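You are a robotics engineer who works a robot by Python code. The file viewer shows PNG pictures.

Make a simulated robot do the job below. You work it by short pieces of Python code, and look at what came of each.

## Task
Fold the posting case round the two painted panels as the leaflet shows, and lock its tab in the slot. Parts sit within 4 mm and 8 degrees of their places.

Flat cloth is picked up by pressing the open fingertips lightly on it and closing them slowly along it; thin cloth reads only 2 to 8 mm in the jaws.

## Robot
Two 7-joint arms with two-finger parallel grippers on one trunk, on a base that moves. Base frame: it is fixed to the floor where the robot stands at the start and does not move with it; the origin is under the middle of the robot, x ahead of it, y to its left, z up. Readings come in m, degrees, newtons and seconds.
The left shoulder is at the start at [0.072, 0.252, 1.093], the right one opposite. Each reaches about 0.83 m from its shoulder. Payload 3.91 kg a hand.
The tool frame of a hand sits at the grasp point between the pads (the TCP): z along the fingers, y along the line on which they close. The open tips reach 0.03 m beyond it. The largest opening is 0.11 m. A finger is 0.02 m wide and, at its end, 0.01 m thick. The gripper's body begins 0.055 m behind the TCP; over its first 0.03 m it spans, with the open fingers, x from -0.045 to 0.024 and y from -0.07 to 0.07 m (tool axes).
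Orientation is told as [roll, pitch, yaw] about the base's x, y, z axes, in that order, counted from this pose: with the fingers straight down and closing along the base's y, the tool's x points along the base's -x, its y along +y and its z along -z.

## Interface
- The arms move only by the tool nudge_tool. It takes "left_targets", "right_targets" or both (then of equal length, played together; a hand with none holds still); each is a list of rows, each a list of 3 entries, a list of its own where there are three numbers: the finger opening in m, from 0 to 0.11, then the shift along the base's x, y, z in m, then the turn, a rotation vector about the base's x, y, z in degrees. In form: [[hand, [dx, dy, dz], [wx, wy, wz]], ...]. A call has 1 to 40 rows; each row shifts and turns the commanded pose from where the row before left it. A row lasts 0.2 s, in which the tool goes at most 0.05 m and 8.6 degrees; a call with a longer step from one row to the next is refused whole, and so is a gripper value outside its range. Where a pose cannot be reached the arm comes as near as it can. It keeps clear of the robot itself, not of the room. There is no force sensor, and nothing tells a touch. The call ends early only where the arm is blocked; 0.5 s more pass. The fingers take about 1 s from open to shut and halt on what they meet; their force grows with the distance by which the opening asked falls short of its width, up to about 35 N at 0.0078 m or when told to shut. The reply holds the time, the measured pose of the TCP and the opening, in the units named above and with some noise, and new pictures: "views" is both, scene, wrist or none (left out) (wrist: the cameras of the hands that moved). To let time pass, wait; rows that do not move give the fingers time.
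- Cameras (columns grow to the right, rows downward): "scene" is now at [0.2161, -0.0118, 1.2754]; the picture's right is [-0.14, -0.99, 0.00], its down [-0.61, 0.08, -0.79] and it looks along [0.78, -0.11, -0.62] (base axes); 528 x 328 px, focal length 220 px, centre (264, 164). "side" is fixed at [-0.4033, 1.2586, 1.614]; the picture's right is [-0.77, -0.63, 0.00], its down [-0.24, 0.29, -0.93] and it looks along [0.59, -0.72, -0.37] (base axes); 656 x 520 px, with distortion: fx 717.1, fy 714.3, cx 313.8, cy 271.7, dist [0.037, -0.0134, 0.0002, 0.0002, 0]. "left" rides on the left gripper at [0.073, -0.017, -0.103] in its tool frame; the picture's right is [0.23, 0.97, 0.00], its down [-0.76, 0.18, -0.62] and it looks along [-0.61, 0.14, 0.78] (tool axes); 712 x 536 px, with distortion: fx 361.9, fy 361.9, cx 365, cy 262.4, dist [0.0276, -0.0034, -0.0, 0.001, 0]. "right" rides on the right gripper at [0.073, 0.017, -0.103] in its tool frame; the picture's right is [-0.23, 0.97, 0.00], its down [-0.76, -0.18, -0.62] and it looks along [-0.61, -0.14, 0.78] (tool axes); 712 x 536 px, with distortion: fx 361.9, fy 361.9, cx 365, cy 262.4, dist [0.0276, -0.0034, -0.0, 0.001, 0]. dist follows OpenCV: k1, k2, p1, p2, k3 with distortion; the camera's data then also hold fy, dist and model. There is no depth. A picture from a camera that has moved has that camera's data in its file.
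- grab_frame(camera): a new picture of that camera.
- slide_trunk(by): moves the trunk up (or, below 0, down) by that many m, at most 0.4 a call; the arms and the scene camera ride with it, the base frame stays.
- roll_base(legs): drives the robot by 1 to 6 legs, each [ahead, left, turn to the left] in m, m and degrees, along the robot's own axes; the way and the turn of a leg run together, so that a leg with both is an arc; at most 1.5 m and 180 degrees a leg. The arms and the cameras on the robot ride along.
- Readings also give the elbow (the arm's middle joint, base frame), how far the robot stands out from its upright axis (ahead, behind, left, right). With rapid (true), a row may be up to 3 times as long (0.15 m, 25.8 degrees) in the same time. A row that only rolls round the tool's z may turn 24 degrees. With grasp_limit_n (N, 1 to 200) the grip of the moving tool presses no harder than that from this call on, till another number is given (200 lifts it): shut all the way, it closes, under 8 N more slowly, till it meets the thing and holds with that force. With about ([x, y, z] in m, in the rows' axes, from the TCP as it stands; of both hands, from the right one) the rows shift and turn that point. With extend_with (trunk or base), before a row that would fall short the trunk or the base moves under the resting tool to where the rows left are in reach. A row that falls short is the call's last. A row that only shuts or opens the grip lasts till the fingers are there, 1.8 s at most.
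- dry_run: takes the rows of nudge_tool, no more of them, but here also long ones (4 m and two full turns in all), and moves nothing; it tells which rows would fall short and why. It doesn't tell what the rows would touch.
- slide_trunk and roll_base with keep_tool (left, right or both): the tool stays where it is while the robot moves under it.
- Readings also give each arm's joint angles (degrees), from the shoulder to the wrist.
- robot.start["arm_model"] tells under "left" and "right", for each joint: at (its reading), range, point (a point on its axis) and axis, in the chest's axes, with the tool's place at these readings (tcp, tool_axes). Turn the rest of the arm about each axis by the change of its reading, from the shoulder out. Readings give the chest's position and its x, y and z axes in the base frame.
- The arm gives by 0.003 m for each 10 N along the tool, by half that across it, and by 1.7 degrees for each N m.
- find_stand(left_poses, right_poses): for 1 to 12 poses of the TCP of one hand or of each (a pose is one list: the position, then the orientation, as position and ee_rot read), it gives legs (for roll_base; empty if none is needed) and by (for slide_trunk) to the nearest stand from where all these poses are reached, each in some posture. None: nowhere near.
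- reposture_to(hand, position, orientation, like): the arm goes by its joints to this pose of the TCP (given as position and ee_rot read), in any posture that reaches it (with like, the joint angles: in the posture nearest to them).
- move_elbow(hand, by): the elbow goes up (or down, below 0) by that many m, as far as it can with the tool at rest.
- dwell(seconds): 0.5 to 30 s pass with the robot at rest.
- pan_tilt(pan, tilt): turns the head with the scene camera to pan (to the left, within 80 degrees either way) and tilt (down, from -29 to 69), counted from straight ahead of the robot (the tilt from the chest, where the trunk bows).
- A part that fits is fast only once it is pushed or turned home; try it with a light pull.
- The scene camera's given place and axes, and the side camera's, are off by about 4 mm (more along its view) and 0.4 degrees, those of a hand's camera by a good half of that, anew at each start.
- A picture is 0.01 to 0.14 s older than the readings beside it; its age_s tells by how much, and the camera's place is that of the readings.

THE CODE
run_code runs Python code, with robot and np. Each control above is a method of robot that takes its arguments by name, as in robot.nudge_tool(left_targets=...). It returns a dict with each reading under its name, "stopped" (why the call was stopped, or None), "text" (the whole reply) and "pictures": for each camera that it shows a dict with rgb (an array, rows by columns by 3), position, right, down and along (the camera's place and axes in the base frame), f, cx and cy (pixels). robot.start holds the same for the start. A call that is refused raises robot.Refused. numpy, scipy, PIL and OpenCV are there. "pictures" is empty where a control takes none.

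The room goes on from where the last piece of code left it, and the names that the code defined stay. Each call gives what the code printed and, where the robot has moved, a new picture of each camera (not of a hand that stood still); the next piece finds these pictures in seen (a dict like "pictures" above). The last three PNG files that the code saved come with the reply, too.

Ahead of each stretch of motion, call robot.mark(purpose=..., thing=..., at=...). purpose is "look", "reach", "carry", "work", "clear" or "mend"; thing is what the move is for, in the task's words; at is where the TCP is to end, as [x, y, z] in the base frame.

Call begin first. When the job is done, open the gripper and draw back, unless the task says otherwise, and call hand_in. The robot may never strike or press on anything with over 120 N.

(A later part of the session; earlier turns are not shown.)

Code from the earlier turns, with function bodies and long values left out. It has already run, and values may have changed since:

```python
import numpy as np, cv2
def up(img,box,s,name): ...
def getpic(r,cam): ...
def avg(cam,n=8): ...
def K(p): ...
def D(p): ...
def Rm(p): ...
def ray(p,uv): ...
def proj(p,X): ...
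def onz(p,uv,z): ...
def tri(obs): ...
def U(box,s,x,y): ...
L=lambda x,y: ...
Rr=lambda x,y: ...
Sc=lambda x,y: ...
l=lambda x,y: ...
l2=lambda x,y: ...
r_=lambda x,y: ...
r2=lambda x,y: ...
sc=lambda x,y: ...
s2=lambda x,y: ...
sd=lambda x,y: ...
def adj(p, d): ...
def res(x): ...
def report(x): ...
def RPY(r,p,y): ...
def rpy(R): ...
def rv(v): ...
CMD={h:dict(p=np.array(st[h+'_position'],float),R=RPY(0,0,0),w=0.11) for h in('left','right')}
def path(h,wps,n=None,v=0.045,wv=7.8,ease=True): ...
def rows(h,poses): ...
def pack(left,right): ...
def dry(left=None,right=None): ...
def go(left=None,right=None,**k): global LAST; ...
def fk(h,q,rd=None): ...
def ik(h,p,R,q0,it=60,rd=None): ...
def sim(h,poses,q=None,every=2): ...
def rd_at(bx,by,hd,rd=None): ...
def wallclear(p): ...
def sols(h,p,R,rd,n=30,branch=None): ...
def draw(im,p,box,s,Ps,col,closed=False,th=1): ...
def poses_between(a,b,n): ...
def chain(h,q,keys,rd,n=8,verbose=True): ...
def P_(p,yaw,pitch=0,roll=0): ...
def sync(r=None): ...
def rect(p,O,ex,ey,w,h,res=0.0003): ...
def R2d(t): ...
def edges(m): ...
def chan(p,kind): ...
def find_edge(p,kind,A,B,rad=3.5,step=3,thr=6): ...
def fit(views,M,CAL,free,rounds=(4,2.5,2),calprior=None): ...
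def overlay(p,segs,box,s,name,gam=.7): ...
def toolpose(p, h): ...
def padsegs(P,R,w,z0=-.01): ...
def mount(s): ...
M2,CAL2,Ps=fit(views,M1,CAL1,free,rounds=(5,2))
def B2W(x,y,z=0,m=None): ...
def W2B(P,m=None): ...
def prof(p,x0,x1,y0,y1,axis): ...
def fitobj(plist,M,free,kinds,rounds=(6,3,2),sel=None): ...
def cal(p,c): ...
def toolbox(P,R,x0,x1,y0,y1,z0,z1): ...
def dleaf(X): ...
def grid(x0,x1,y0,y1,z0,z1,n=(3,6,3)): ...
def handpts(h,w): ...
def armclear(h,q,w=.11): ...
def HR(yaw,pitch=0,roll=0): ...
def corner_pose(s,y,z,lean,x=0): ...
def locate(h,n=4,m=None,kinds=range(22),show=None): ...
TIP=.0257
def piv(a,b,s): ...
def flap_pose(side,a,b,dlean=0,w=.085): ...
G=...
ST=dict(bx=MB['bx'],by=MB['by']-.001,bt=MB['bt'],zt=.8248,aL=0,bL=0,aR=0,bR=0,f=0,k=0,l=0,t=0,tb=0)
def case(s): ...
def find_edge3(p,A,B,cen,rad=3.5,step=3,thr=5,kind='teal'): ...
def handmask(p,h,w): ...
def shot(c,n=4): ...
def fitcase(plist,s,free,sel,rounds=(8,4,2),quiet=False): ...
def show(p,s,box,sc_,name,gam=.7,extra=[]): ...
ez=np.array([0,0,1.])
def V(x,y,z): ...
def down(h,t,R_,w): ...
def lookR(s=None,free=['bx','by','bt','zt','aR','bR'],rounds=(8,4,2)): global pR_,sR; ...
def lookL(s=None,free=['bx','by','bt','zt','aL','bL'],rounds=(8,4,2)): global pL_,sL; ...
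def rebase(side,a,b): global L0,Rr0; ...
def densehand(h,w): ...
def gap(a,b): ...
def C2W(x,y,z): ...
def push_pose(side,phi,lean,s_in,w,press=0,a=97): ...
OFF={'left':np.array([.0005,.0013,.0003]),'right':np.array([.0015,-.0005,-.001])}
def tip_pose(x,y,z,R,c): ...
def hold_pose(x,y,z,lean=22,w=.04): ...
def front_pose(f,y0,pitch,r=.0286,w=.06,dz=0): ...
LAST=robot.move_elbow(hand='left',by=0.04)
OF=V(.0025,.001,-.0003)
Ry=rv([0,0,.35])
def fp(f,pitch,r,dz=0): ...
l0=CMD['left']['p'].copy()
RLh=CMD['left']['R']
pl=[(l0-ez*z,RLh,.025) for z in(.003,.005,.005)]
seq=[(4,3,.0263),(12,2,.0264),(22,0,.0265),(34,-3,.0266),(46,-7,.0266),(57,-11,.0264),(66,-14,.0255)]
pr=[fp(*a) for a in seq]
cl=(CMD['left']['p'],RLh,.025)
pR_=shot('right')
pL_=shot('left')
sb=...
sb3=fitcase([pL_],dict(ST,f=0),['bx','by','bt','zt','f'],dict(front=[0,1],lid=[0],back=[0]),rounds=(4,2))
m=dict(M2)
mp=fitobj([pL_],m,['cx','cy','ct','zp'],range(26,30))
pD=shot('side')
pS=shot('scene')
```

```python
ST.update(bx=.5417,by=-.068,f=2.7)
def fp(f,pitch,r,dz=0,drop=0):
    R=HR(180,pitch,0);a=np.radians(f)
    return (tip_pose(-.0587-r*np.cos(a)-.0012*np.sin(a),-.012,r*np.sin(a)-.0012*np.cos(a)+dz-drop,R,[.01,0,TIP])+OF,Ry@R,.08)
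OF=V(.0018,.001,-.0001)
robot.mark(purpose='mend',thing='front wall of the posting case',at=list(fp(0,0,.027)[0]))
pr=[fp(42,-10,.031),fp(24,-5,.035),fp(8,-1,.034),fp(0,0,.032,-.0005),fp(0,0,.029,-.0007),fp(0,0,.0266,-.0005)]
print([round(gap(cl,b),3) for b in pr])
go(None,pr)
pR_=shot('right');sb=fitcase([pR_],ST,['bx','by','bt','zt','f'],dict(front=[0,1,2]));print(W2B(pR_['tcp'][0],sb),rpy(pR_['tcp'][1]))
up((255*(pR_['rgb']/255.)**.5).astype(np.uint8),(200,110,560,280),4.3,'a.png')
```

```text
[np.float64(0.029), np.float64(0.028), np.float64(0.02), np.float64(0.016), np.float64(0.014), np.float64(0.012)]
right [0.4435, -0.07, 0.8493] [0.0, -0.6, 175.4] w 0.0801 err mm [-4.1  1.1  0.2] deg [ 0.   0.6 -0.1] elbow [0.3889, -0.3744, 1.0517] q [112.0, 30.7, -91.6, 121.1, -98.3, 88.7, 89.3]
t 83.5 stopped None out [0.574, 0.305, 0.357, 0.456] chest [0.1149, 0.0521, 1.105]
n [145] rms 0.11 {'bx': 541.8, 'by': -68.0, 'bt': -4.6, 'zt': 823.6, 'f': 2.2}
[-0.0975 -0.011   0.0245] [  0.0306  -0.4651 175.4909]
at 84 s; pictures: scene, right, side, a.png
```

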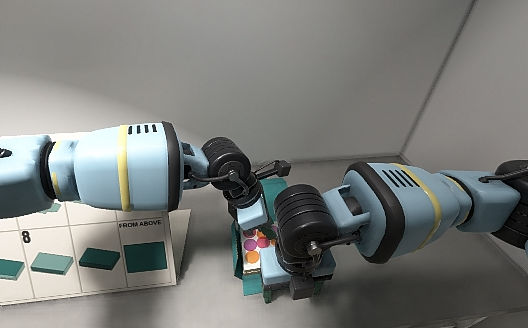

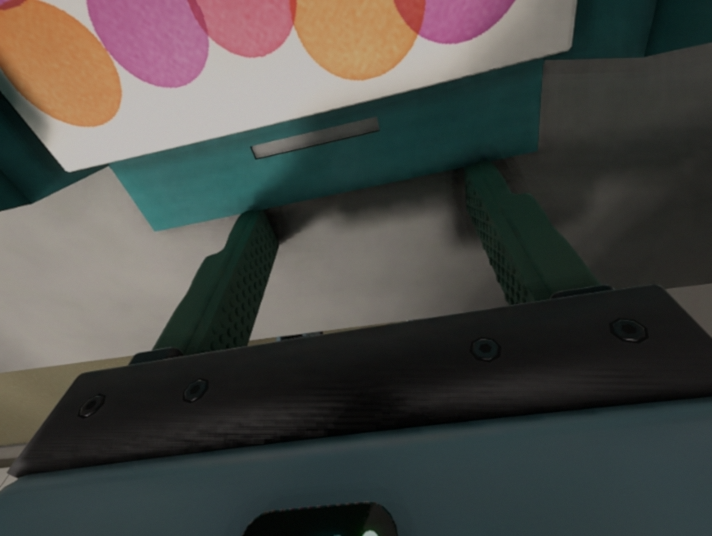

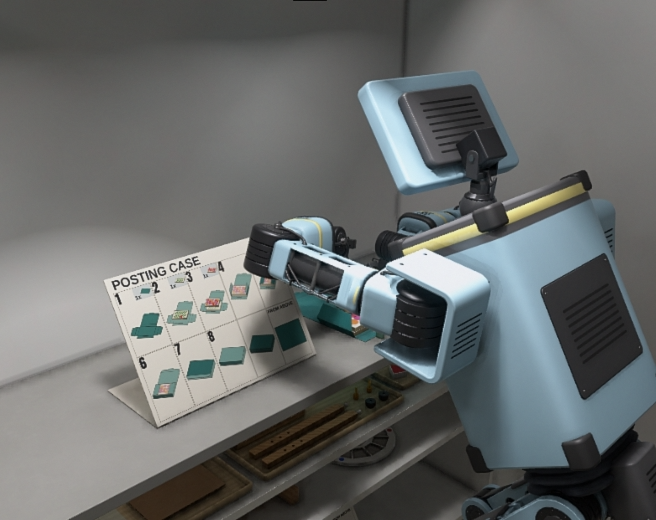

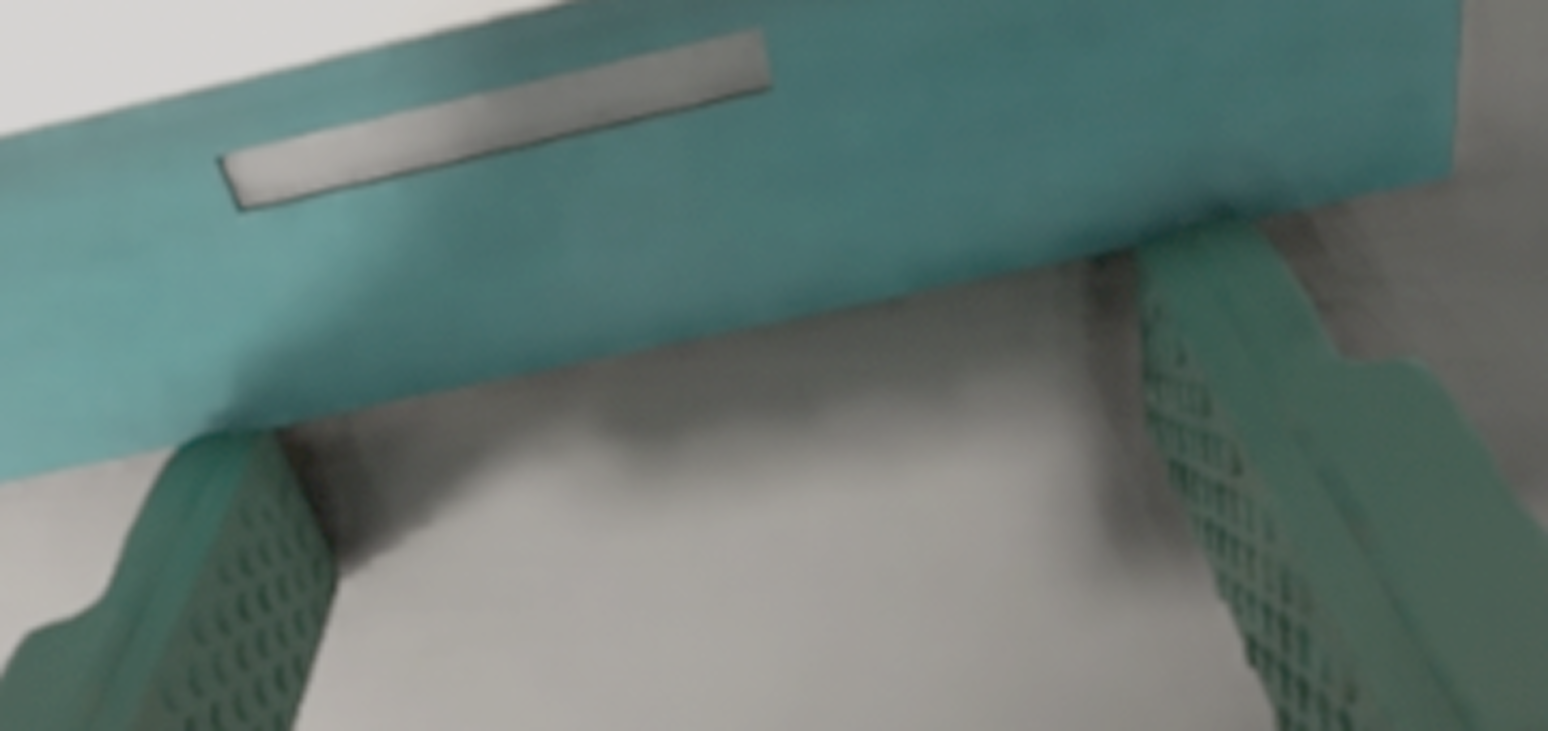

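```python
robot.mark(purpose='work',thing='front wall of the posting case',at=list(fp(100,-25,.022)[0]))
seq=[(6,0,.0266),(13,0,.0266),(22,0,.0266),(32,-1,.0266),(41,-4,.0266)]
pr=[fp(*a,drop=.0012) for a in seq];print([round(gap(cl,b),3) for b in pr])
go(None,pr)
pR_=shot('right');print(W2B(pR_['tcp'][0],ST))
show(pR_,dict(ST,f=41),(0,0,712,380),2.1,'a.png',.6)
```

```text
[np.float64(0.012), np.float64(0.011), np.float64(0.01), np.float64(0.011), np.float64(0.015)]
right [0.4511, -0.0717, 0.8661] [0.2, 3.8, 175.4] w 0.0802 err mm [-0.5 -0.2  0.7] deg [-0.2  0.2 -0.2] elbow [0.3907, -0.3712, 1.0588] q [113.9, 31.0, -90.8, 123.2, -100.4, 89.8, 91.2]
t 85.1 stopped None out [0.574, 0.305, 0.357, 0.457] chest [0.1151, 0.0523, 1.1042]
[-0.0907 -0.0109  0.0392]
at 85 s; pictures: scene, right, side, a.png
```

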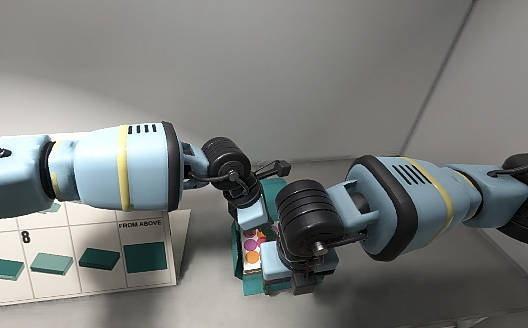

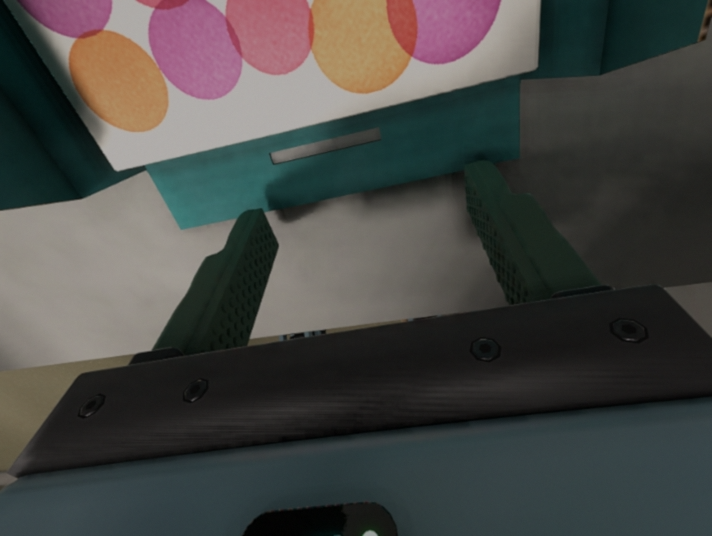

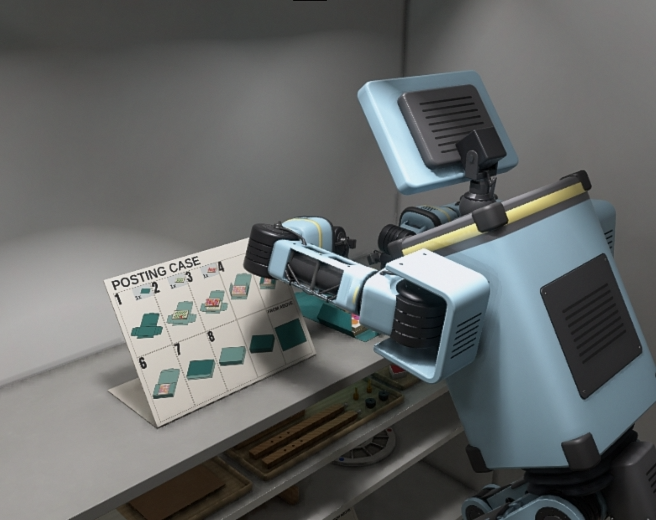

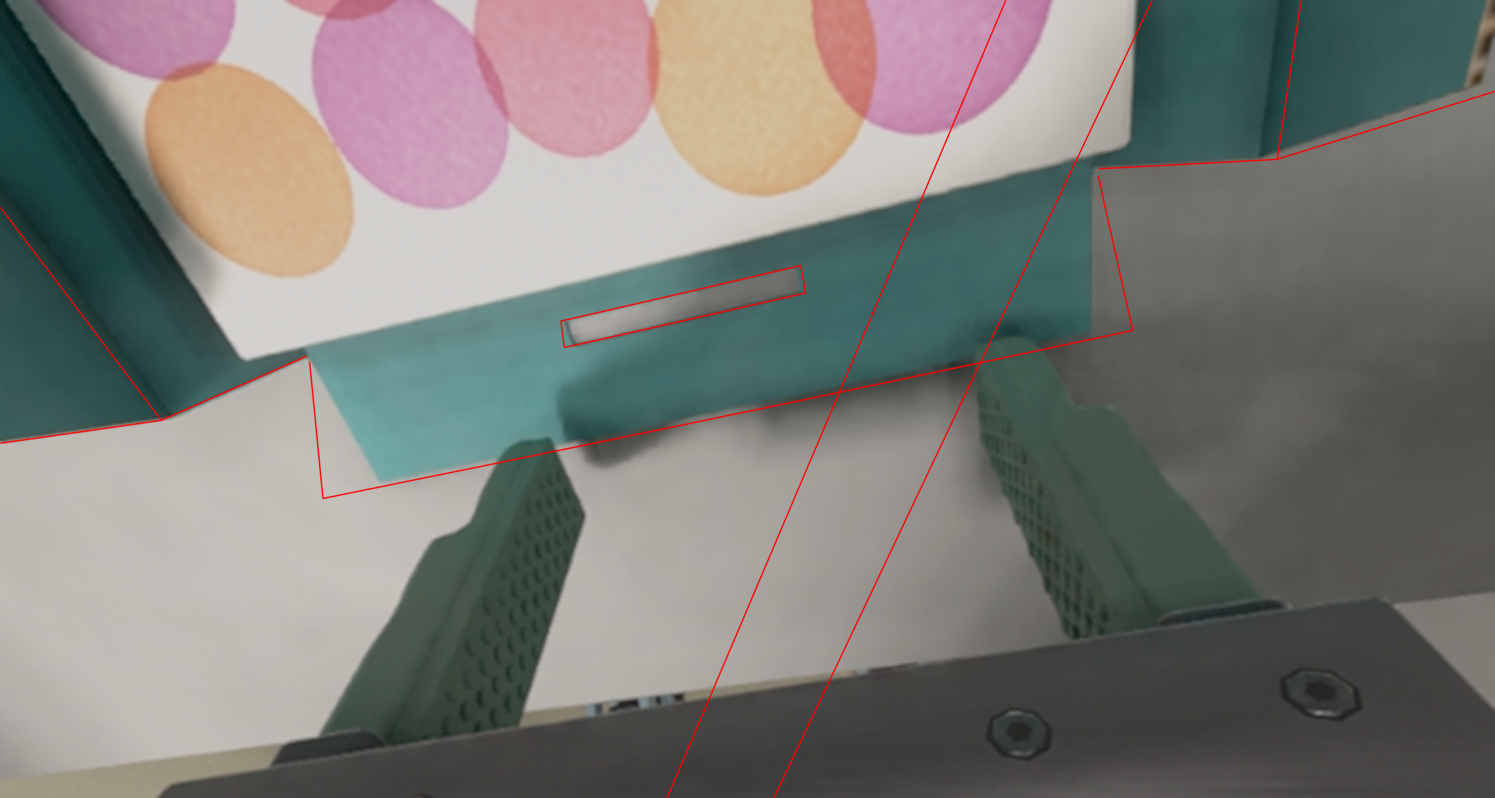

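```python
sb=fitcase([pR_],dict(ST,f=3),['bx','by','bt','zt','f'],dict(front=[0,1,2]),rounds=(5,3,2))
pL_=shot('left');sb3=fitcase([pL_],dict(ST,f=3),['bx','by','bt','zt','f'],dict(front=[0,1],lid=[0],back=[0]),rounds=(4,2))
print(W2B(pR_['tcp'][0],sb))
up((255*(pL_['rgb']/255.)**.5).astype(np.uint8),(540,60,712,360),4,'b.png')
pD=shot('side');up(pD['rgb'],(300,290,400,350),14,'a.png')
```

```text
n [128] rms 0.13 {'bx': 541.8, 'by': -67.2, 'bt': -4.6, 'zt': 823.7, 'f': 2.5}
n [117] rms 0.10 {'bx': 542.1, 'by': -67.1, 'bt': -4.7, 'zt': 824.8, 'f': 3.1}
[-0.0907 -0.0115  0.0407]
at 85 s; pictures: b.png, a.png
```

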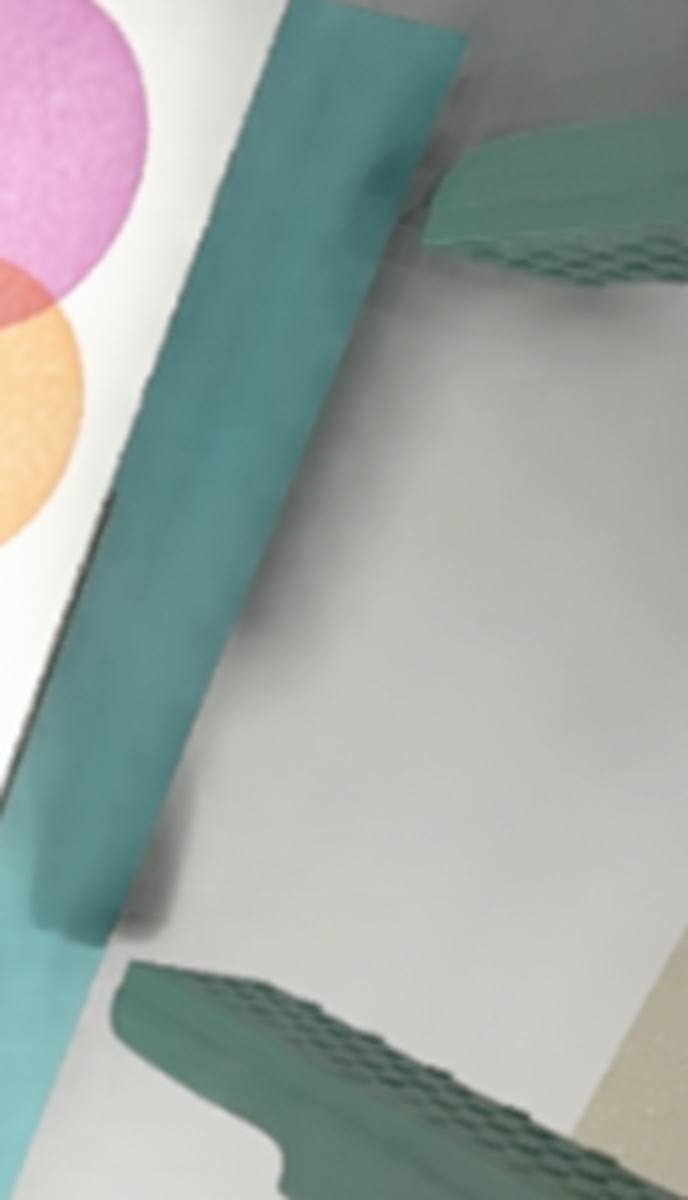

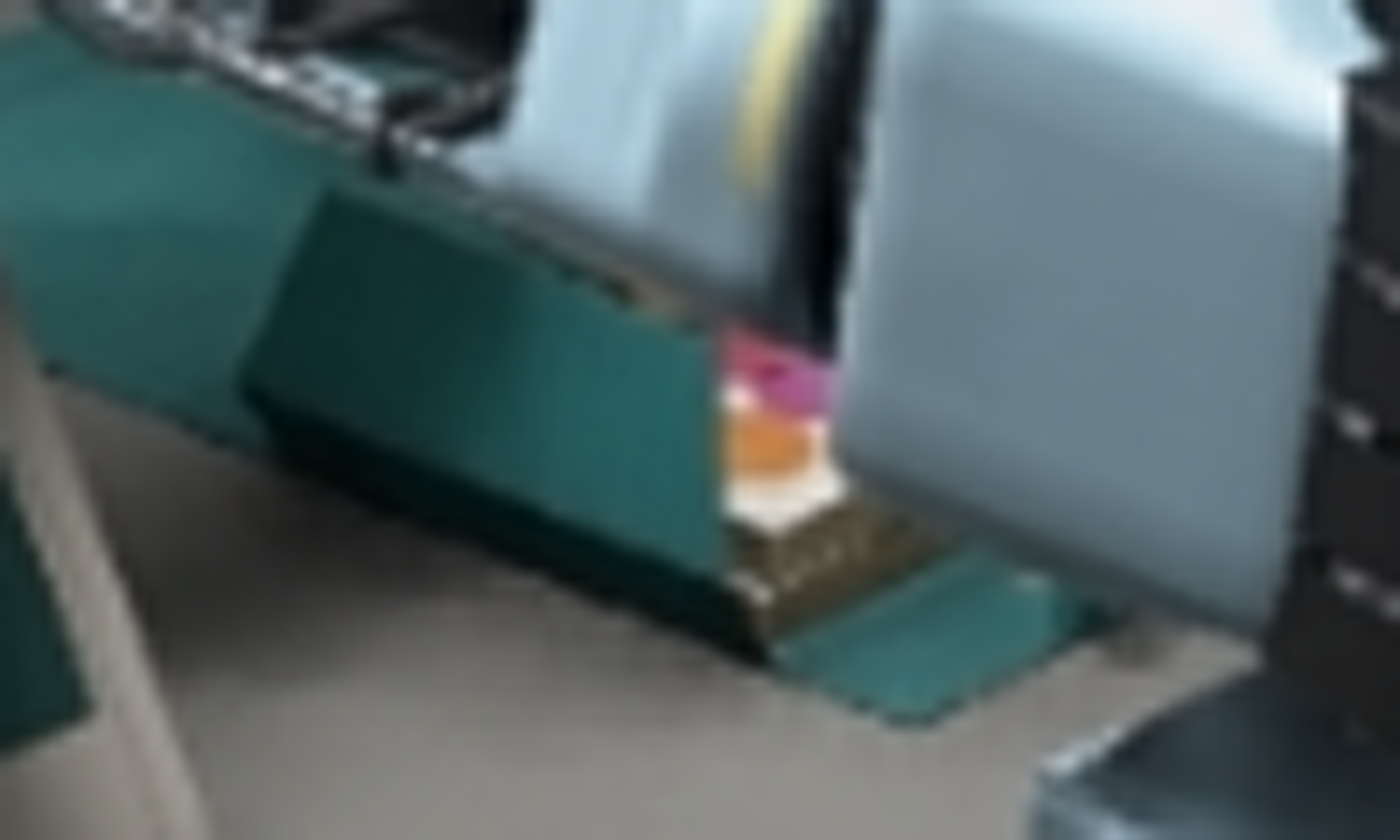

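```python
ST.update(bx=.5419,by=-.0675,bt=np.radians(-4.68))
ex=np.r_[R2d(ST['bt'])@[1,0],0];ey=np.r_[R2d(ST['bt'])@[0,1],0];YAW=np.degrees(ST['bt'])
OF=V(.0012,.0005,-.0003)
def fp(f,pitch,r,dz=0,drop=0,w=.11):
    R=HR(195,pitch,-.7);a=np.radians(f)
    return (tip_pose(-.0587-r*np.cos(a)-.0012*np.sin(a),-.004,r*np.sin(a)-.0012*np.cos(a)+dz-drop,R,[.01,-.055,TIP])+OF,rv([0,0,.2])@R,w)
p,R,w=fp(0,0,.0286);print([(W2B(p+R@[x_,y_,TIP],ST)*1000).round(1) for y_ in(-.055,.055) for x_ in(.01,-.01)])
pr=path('right',[(fp(0,0,.037,.012)[0],R,.11),(fp(0,0,.033,.001)[0],R,.11)],n=5)+[fp(0,0,.030,-.0008),fp(0,0,.0264,-.0006)]
print([round(gap(cl,b),3) for b in pr]);sim('right',pr,every=9)
robot.mark(purpose='mend',thing='front wall of the posting case',at=list(pr[-1][0]))
go(None,pr)
def cornerpos(p,s,c): return (W2B(p['tcp'][0]+p['tcp'][1]@np.array(c),s)*1000).round(1)
pR_=shot('right');sb=fitcase([pR_],ST,['bx','by','bt','zt','f'],dict(front=[0,1,2]));print(cornerpos(pR_,sb,[.01,-.055,TIP]),rpy(pR_['tcp'][1]))
up((255*(pR_['rgb']/255.)**.5).astype(np.uint8),(130,110,560,300),3.6,'a.png')
```

```text
[array([-86.3,  -3.5,  -1.5]), array([-105.6,   -8.8,   -1.4]), array([ -57.5, -109.7,   -0.2]), array([ -76.8, -114.9,   -0.1])]
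[np.float64(0.016), np.float64(0.017), np.float64(0.017), np.float64(0.015), np.float64(0.012), np.float64(0.011), np.float64(0.009)]
0 [ 0.45  -0.085  0.865] [ 114.   34.  -91.  124. -100.   89.   87.] e0.0000 elbow [ 0.382 -0.387  1.062]
6 [ 0.458 -0.12   0.849] [113.  39. -92. 122. -98.  88.  67.] e0.0000 elbow [ 0.364 -0.411  1.059]
right [0.455, -0.1198, 0.8509] [0.2, -0.5, -169.0] w 0.1101 err mm [-3.  -0.1  1.4] deg [0.4 0.4 0.5] elbow [0.3642, -0.4122, 1.0587] q [113.4, 38.8, -92.6, 121.9, -97.6, 87.4, 66.7]
t 86.8 stopped None out [0.574, 0.305, 0.357, 0.5] chest [0.1149, 0.0531, 1.1037]
n [128] rms 0.12 {'bx': 542.4, 'by': -67.3, 'bt': -4.5, 'zt': 824.1, 'f': 1.7}
[-87.7  -3.5  -1.3] [   0.2181   -0.4089 -168.9546]
at 87 s; pictures: scene, right, side, a.png
```

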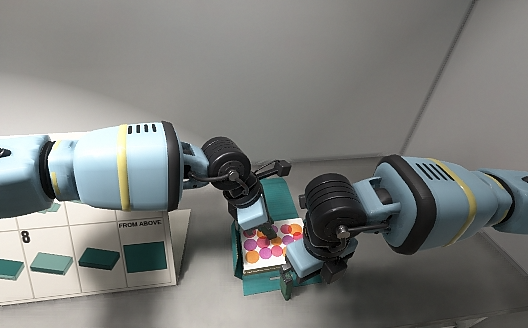

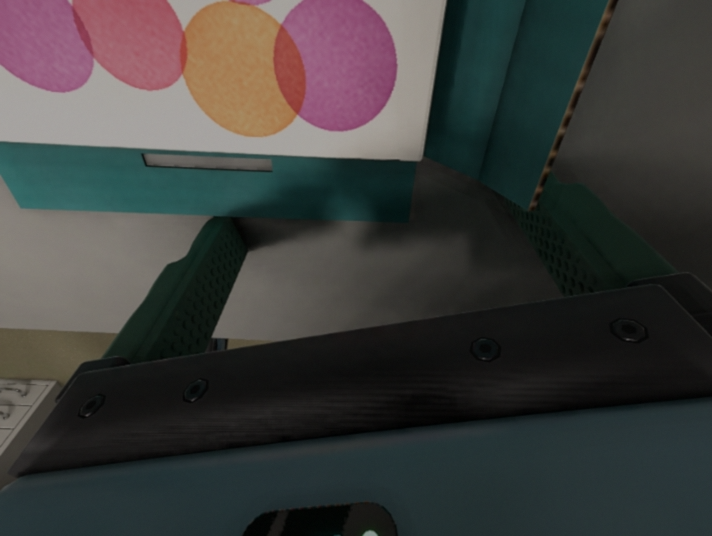

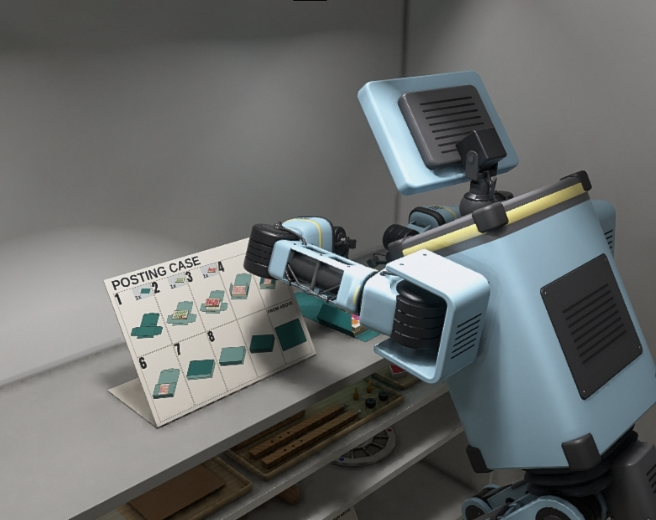

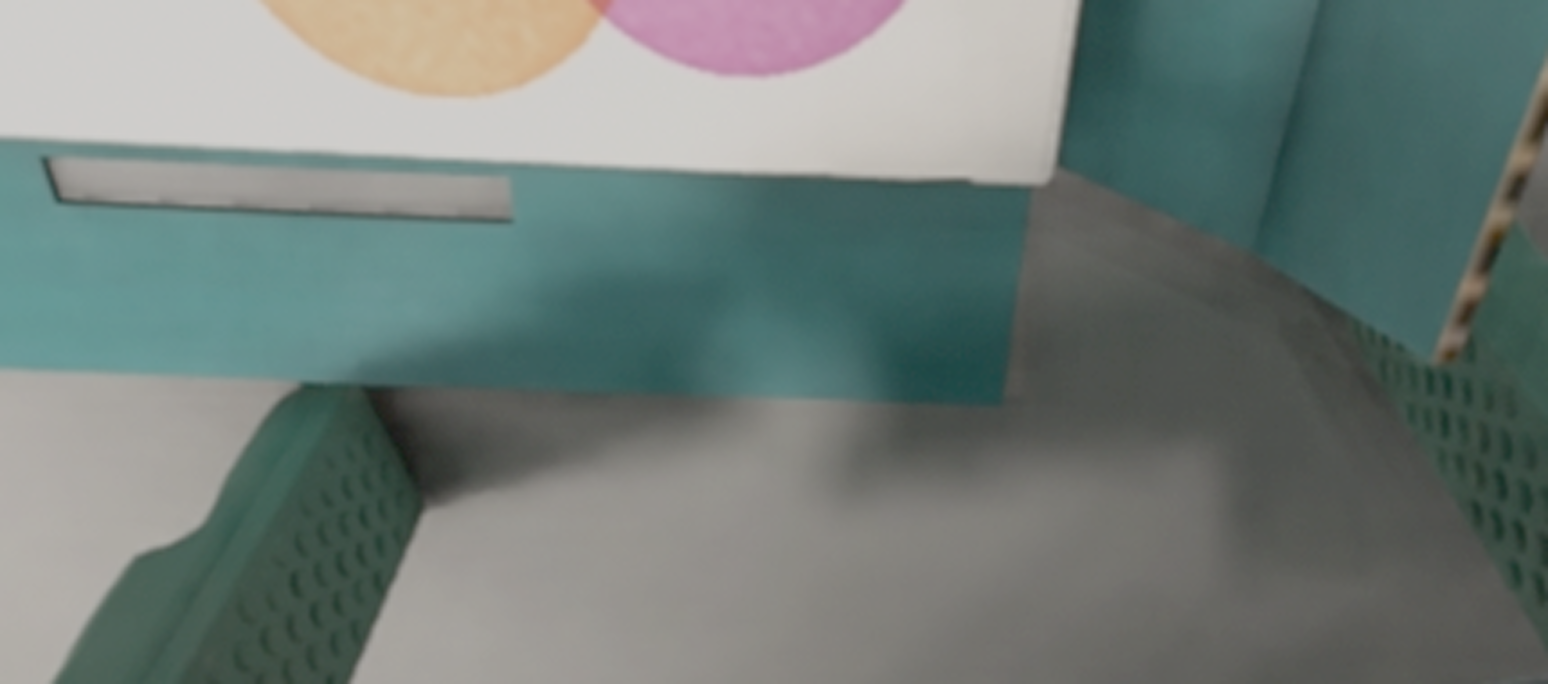

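```python
robot.mark(purpose='work',thing='front wall of the posting case',at=list(fp(100,-20,.022)[0]))
go(None,[fp(7,0,.0264,drop=.001),fp(15,0,.0264,drop=.001)])
def lookF(f):
    global pR_,sb
    pR_=shot('right');sb=fitcase([pR_],dict(sb,f=f),['bx','by','zt','f'],dict(front=[0,1,2]),rounds=(10,5,2));print(cornerpos(pR_,sb,[.01,-.055,TIP]),rpy(pR_['tcp'][1]))
    show(pR_,sb,(0,80,560,320),2.8,'a.png',.5)
lookF(10)
```

```text
right [0.4555, -0.1187, 0.8547] [0.5, -0.7, -168.9] w 0.1101 err mm [-3.1  1.1 -1.3] deg [0.1 0.5 0.6] elbow [0.3668, -0.4115, 1.0624] q [113.9, 38.5, -92.2, 121.8, -97.0, 88.1, 66.8]
t 87.6 stopped None out [0.574, 0.305, 0.357, 0.499] chest [0.1151, 0.0531, 1.1037]
n [146] rms 0.16 {'bx': 543.1, 'by': -67.2, 'zt': 824.6, 'f': 10.8}
[-87.   -3.5   3.2] [   0.577    -0.5781 -168.8387]
at 88 s; pictures: scene, right, side, a.png
```

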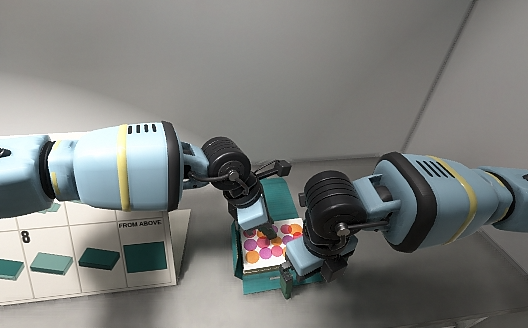

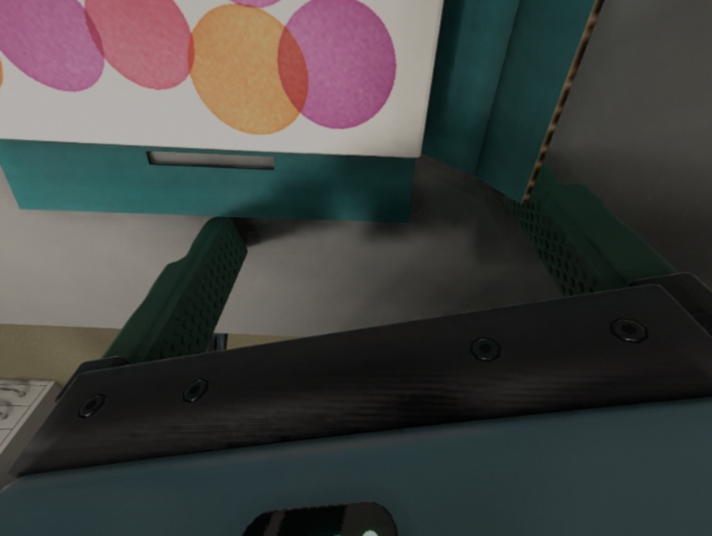

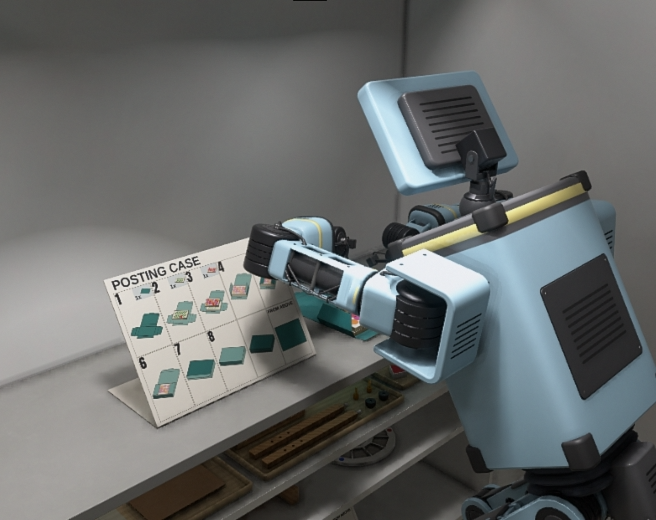

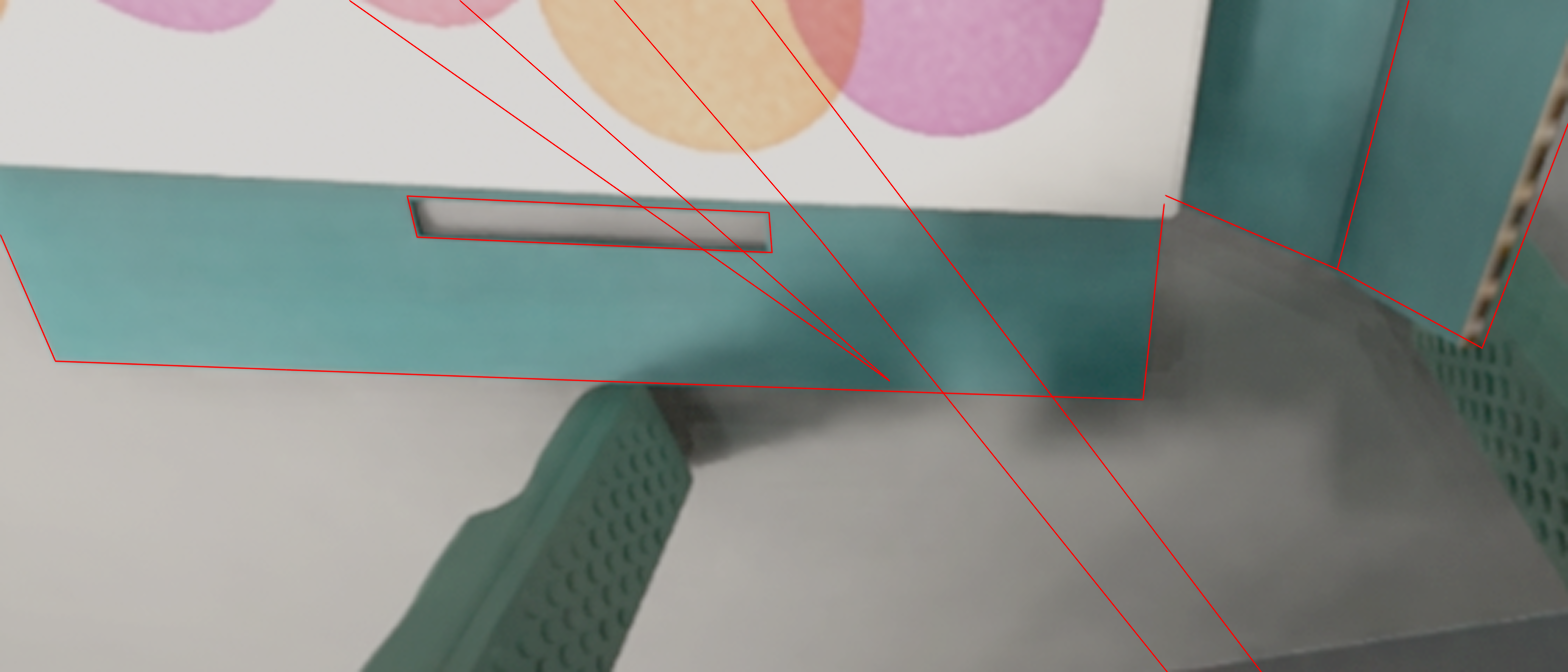

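```python
pr=[fp(22,0,.0263,drop=.001),fp(30,-1,.0262,drop=.001),fp(38,-3,.0262,drop=.001)]
print([round(gap(cl,b),3) for b in pr])
go(None,pr);lookF(30)
```

```text
[np.float64(0.005), np.float64(0.005), np.float64(0.009)]
right [0.4587, -0.1178, 0.8654] [1.3, 2.1, -169.1] w 0.1101 err mm [-3.   2.2 -0.3] deg [0.  0.6 0.3] elbow [0.3641, -0.4125, 1.0654] q [115.0, 38.7, -91.6, 123.5, -98.5, 88.6, 68.4]
t 88.6 stopped None out [0.574, 0.305, 0.357, 0.499] chest [0.115, 0.053, 1.1037]
n [159] rms 0.20 {'bx': 542.2, 'by': -67.4, 'zt': 824.5, 'f': 34.8}
[-83.   -2.7  13.8] [   1.3158    2.1304 -169.0489]
at 89 s; pictures: scene, right, side, a.png
```

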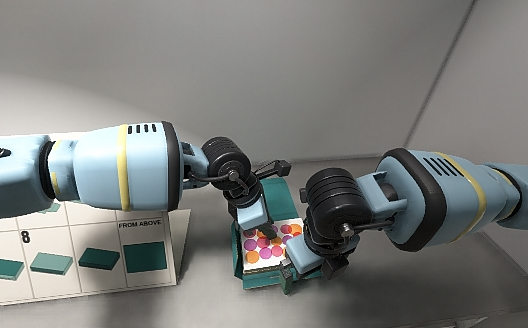

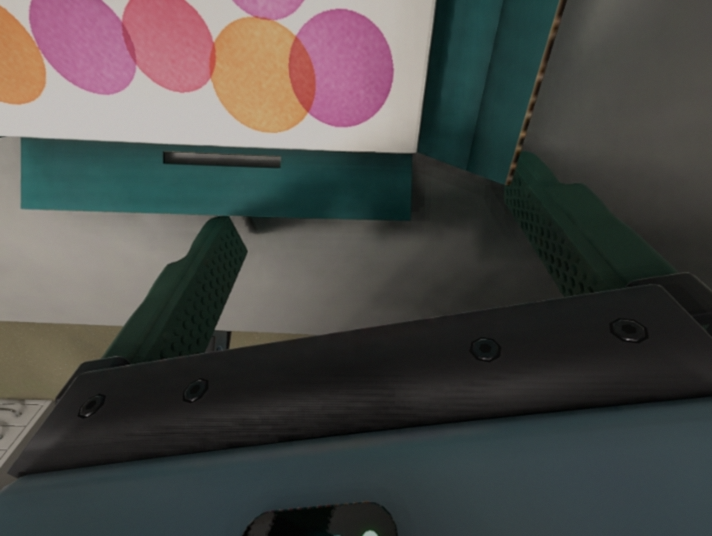

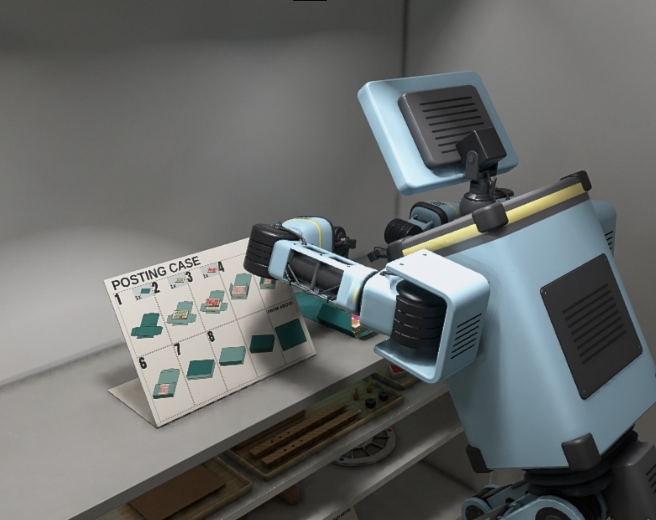

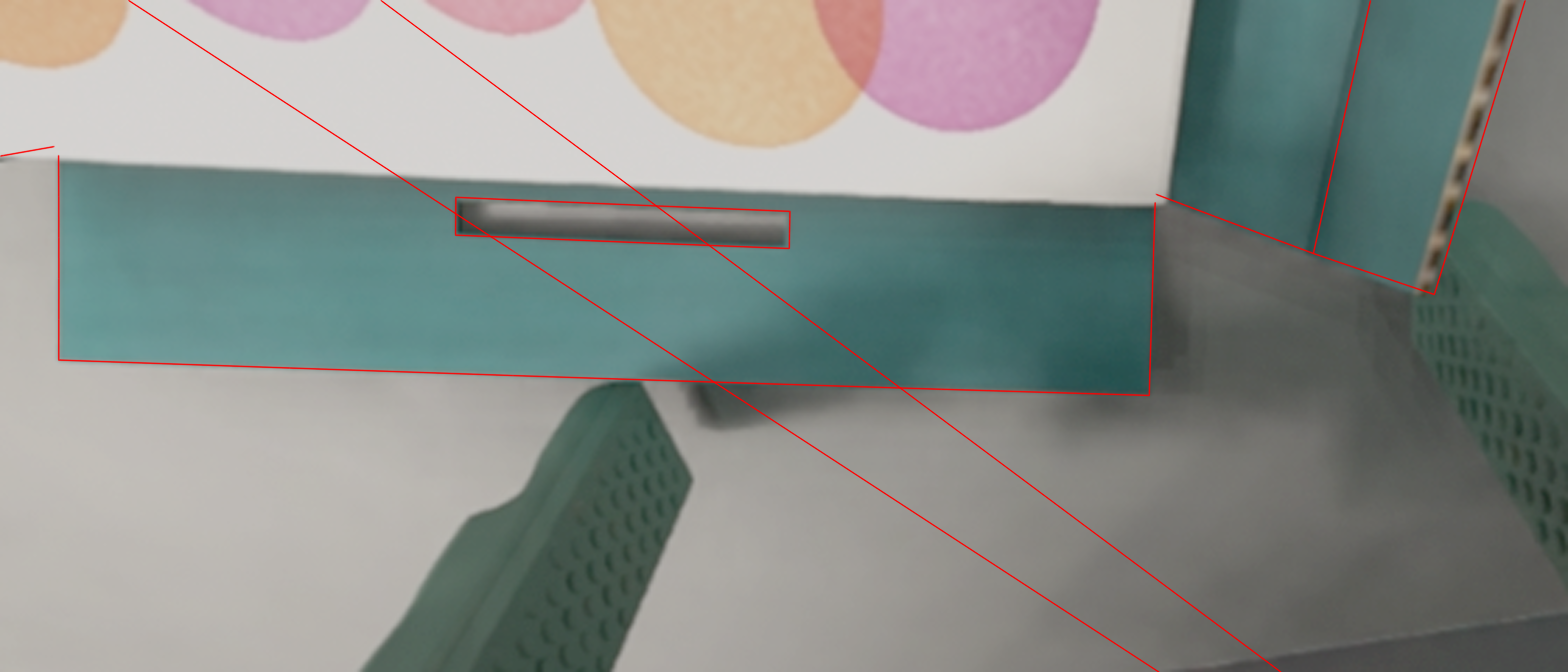

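```python
import inspect
from PIL import Image
ps={c:shot(c) for c in ['scene','side','left','right']}
def save4(ps,name='all.png'):
    ims=[Image.fromarray(ps[c]['rgb'].astype('uint8')) for c in ps]
    W=712*2;H=536*2
    im=Image.new('RGB',(W,H))
    for i,a in enumerate(ims):
        s=min(712/a.width,536/a.height);a=a.resize((int(a.width*s),int(a.height*s)),Image.LANCZOS)
        im.paste(a,((i%2)*712,(i//2)*536))
    im.save(name)
save4(ps)
print(G,OF,OFF,sb)
```

```text
{'hd': 0.0575, 'cr': 0.0587, 'hw': 0.0776, 'wall': 0.028, 'flap': 0.0397, 'fh': 0.0457, 'front': 0.0286, 'back': 0.03, 'lid': 0.12, 'tuck': 0.0222, 'tab': 0.0103, 'lw': 0.0698} [ 0.0012  0.0004 -0.0003] {'left': array([0.0005, 0.0013, 0.0003]), 'right': array([ 0.0015, -0.0005, -0.001 ])} {'bx': np.float64(0.542199263702503), 'by': np.float64(-0.06739563938594773), 'bt': np.float64(-0.07888024798400575), 'zt': np.float64(0.8244918609811436), 'aL': 56.5, 'bL': 50, 'aR': 49.5, 'bR': 42, 'f': np.float64(34.84413101639063), 'k': 0, 'l': 0, 't': 0, 'tb': 0}
at 89 s; pictures: all.png
```

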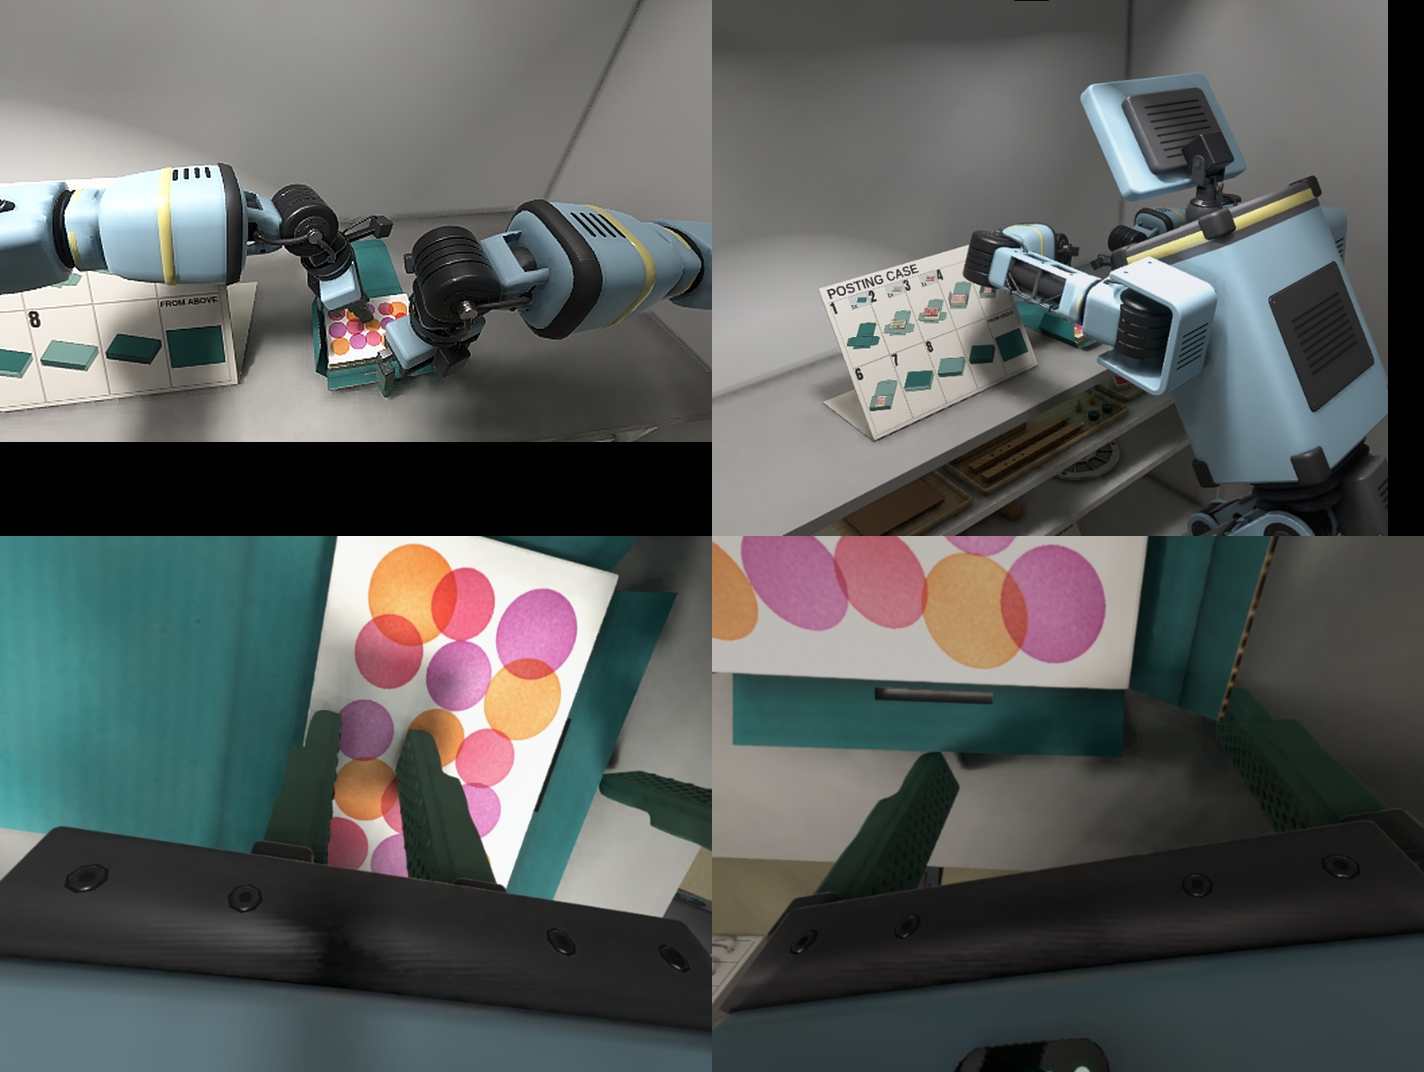

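```python
wp=[fp(46,-7,.0262,drop=.001),fp(57,-11,.026,drop=.001),fp(68,-15,.0255,drop=.001)]
for w_ in wp: print(round(gap(cl,w_),4))
ps_=path('right',wp,n=7)
sim('right',ps_,every=3)
robot.mark(purpose='work',thing='front wall of the posting case',at=[float(a) for a in wp[-1][0]])
go(None,ps_)
lookF(66)
```

```text
0.0143
0.0183
0.022
0 [ 0.462 -0.12   0.867] [ 115.   39.  -92.  124. -100.   88.   69.] e0.0001 elbow [ 0.363 -0.413  1.069]
3 [ 0.464 -0.12   0.871] [ 116.   40.  -92.  128. -106.   88.   72.] e0.0000 elbow [ 0.361 -0.416  1.072]
6 [ 0.467 -0.12   0.874] [ 116.   40.  -93.  130. -111.   88.   75.] e0.0000 elbow [ 0.36  -0.417  1.073]
right [0.4661, -0.1204, 0.8733] [4.7, 14.0, -168.9] w 0.1101 err mm [-0.8  0.1 -0.5] deg [-0.1  0.3 -0.1] elbow [0.3599, -0.4173, 1.0722] q [115.8, 39.9, -92.7, 130.2, -110.9, 88.6, 74.7]
t 90.3 stopped None out [0.574, 0.305, 0.357, 0.506] chest [0.1152, 0.0532, 1.1037]
n [146] rms 0.17 {'bx': 541.3, 'by': -68.5, 'zt': 823.2, 'f': 71.4}
[-68.6  -3.8  22.7] [   4.7193   14.102  -168.9439]
at 90 s; pictures: scene, right, side, a.png
```

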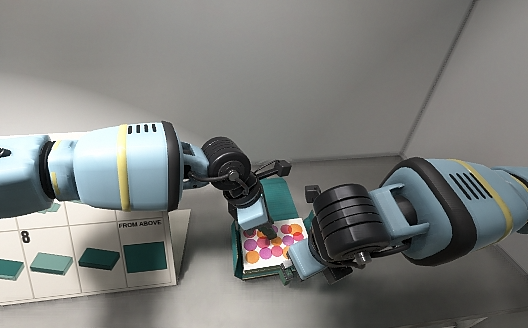

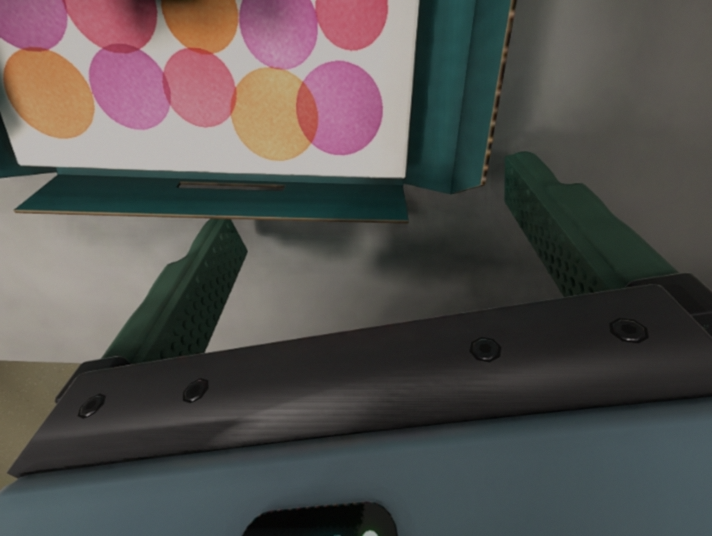

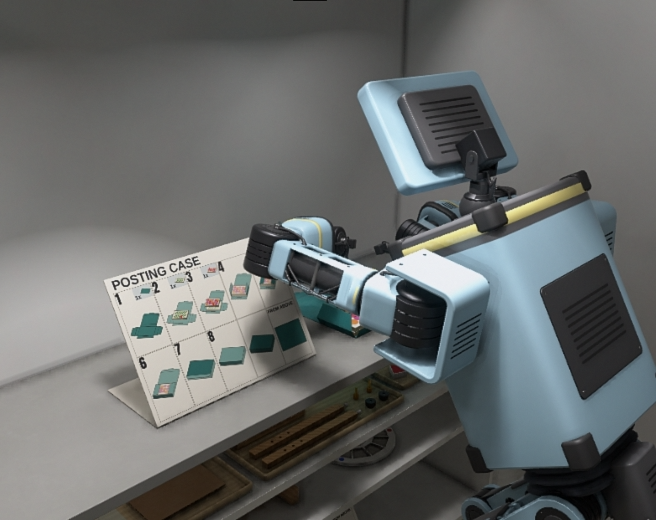

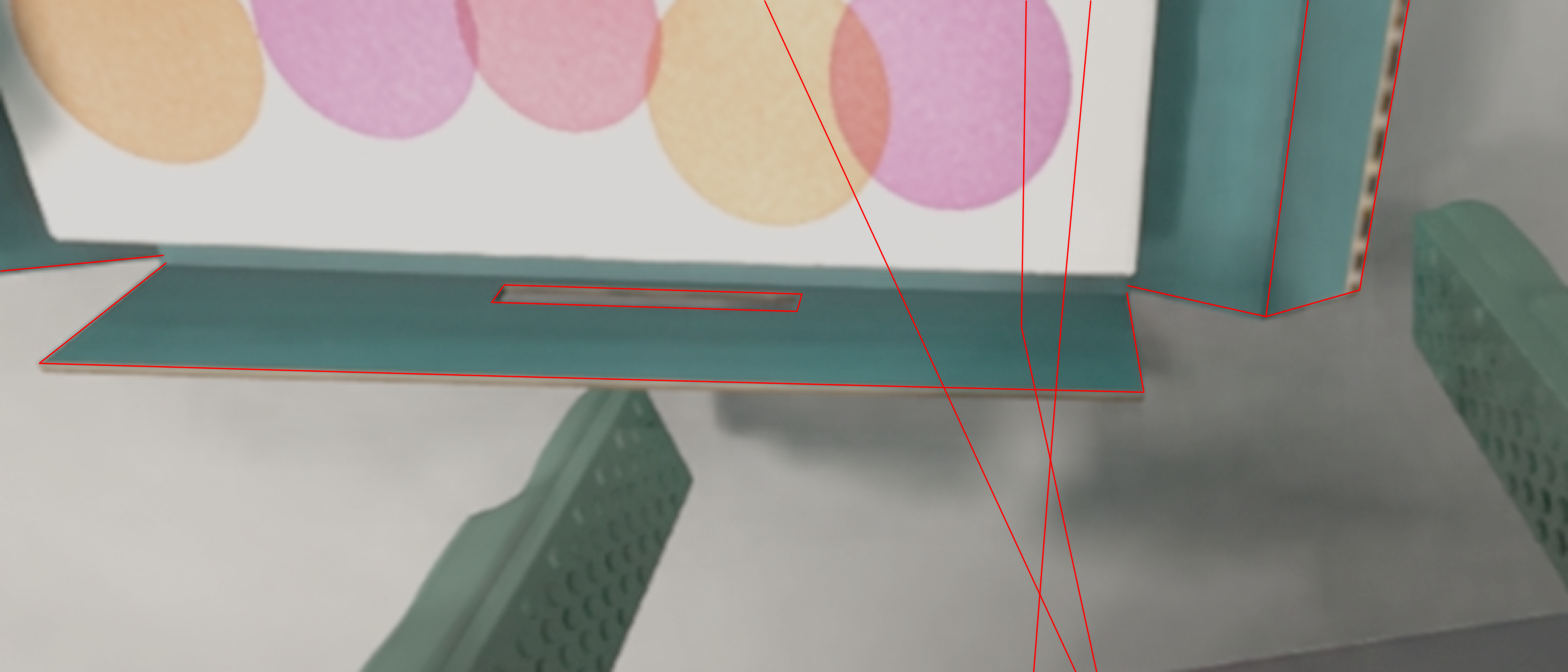

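```python
wp=[fp(80,-16,.0235,drop=.001),fp(92,-16,.022,drop=.001),fp(105,-16,.021,drop=.001)]
for w_ in wp: print(round(gap(cl,w_),4))
ps_=path('right',wp,n=6)
sim('right',ps_,every=3)
robot.mark(purpose='work',thing='front wall of the posting case',at=[float(a) for a in wp[-1][0]])
go(None,ps_)
pR_=shot('right');pL_=shot('left')
sb=fitcase([pR_],dict(sb,f=104),['f'],dict(front=[0,1,2]),rounds=(10,5,2));print(cornerpos(pR_,sb,[.01,-.055,TIP]))
show(pR_,dict(sb),(0,60,620,340),2.4,'a.png',.5)
show(pL_,dict(sb),(300,0,712,400),2.4,'b.png',.6)
```

```text
0.0194
0.0149
0.011
0 [ 0.468 -0.121  0.874] [ 116.   40.  -93.  130. -111.   88.   74.] e0.0000 elbow [ 0.36  -0.417  1.072]
3 [ 0.478 -0.121  0.872] [ 116.   40.  -93.  129. -112.   88.   73.] e0.0000 elbow [ 0.36  -0.416  1.071]
5 [ 0.481 -0.122  0.871] [ 116.   40.  -93.  128. -112.   87.   73.] e0.0000 elbow [ 0.361 -0.416  1.071]
right [0.4811, -0.1203, 0.8711] [4.9, 14.8, -168.5] w 0.1101 err mm [-0.3  1.3 -0. ] deg [-0.   0.5  0.2] elbow [0.3646, -0.4152, 1.0701] q [115.5, 39.5, -92.8, 127.7, -111.9, 87.7, 72.6]
t 91.6 stopped None out [0.574, 0.305, 0.357, 0.504] chest [0.1151, 0.0531, 1.1037]
n [126] rms 0.16 {'f': 104.8}
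[-54.9  -3.2  21.2]
at 92 s; pictures: scene, right, side, a.png, b.png
```

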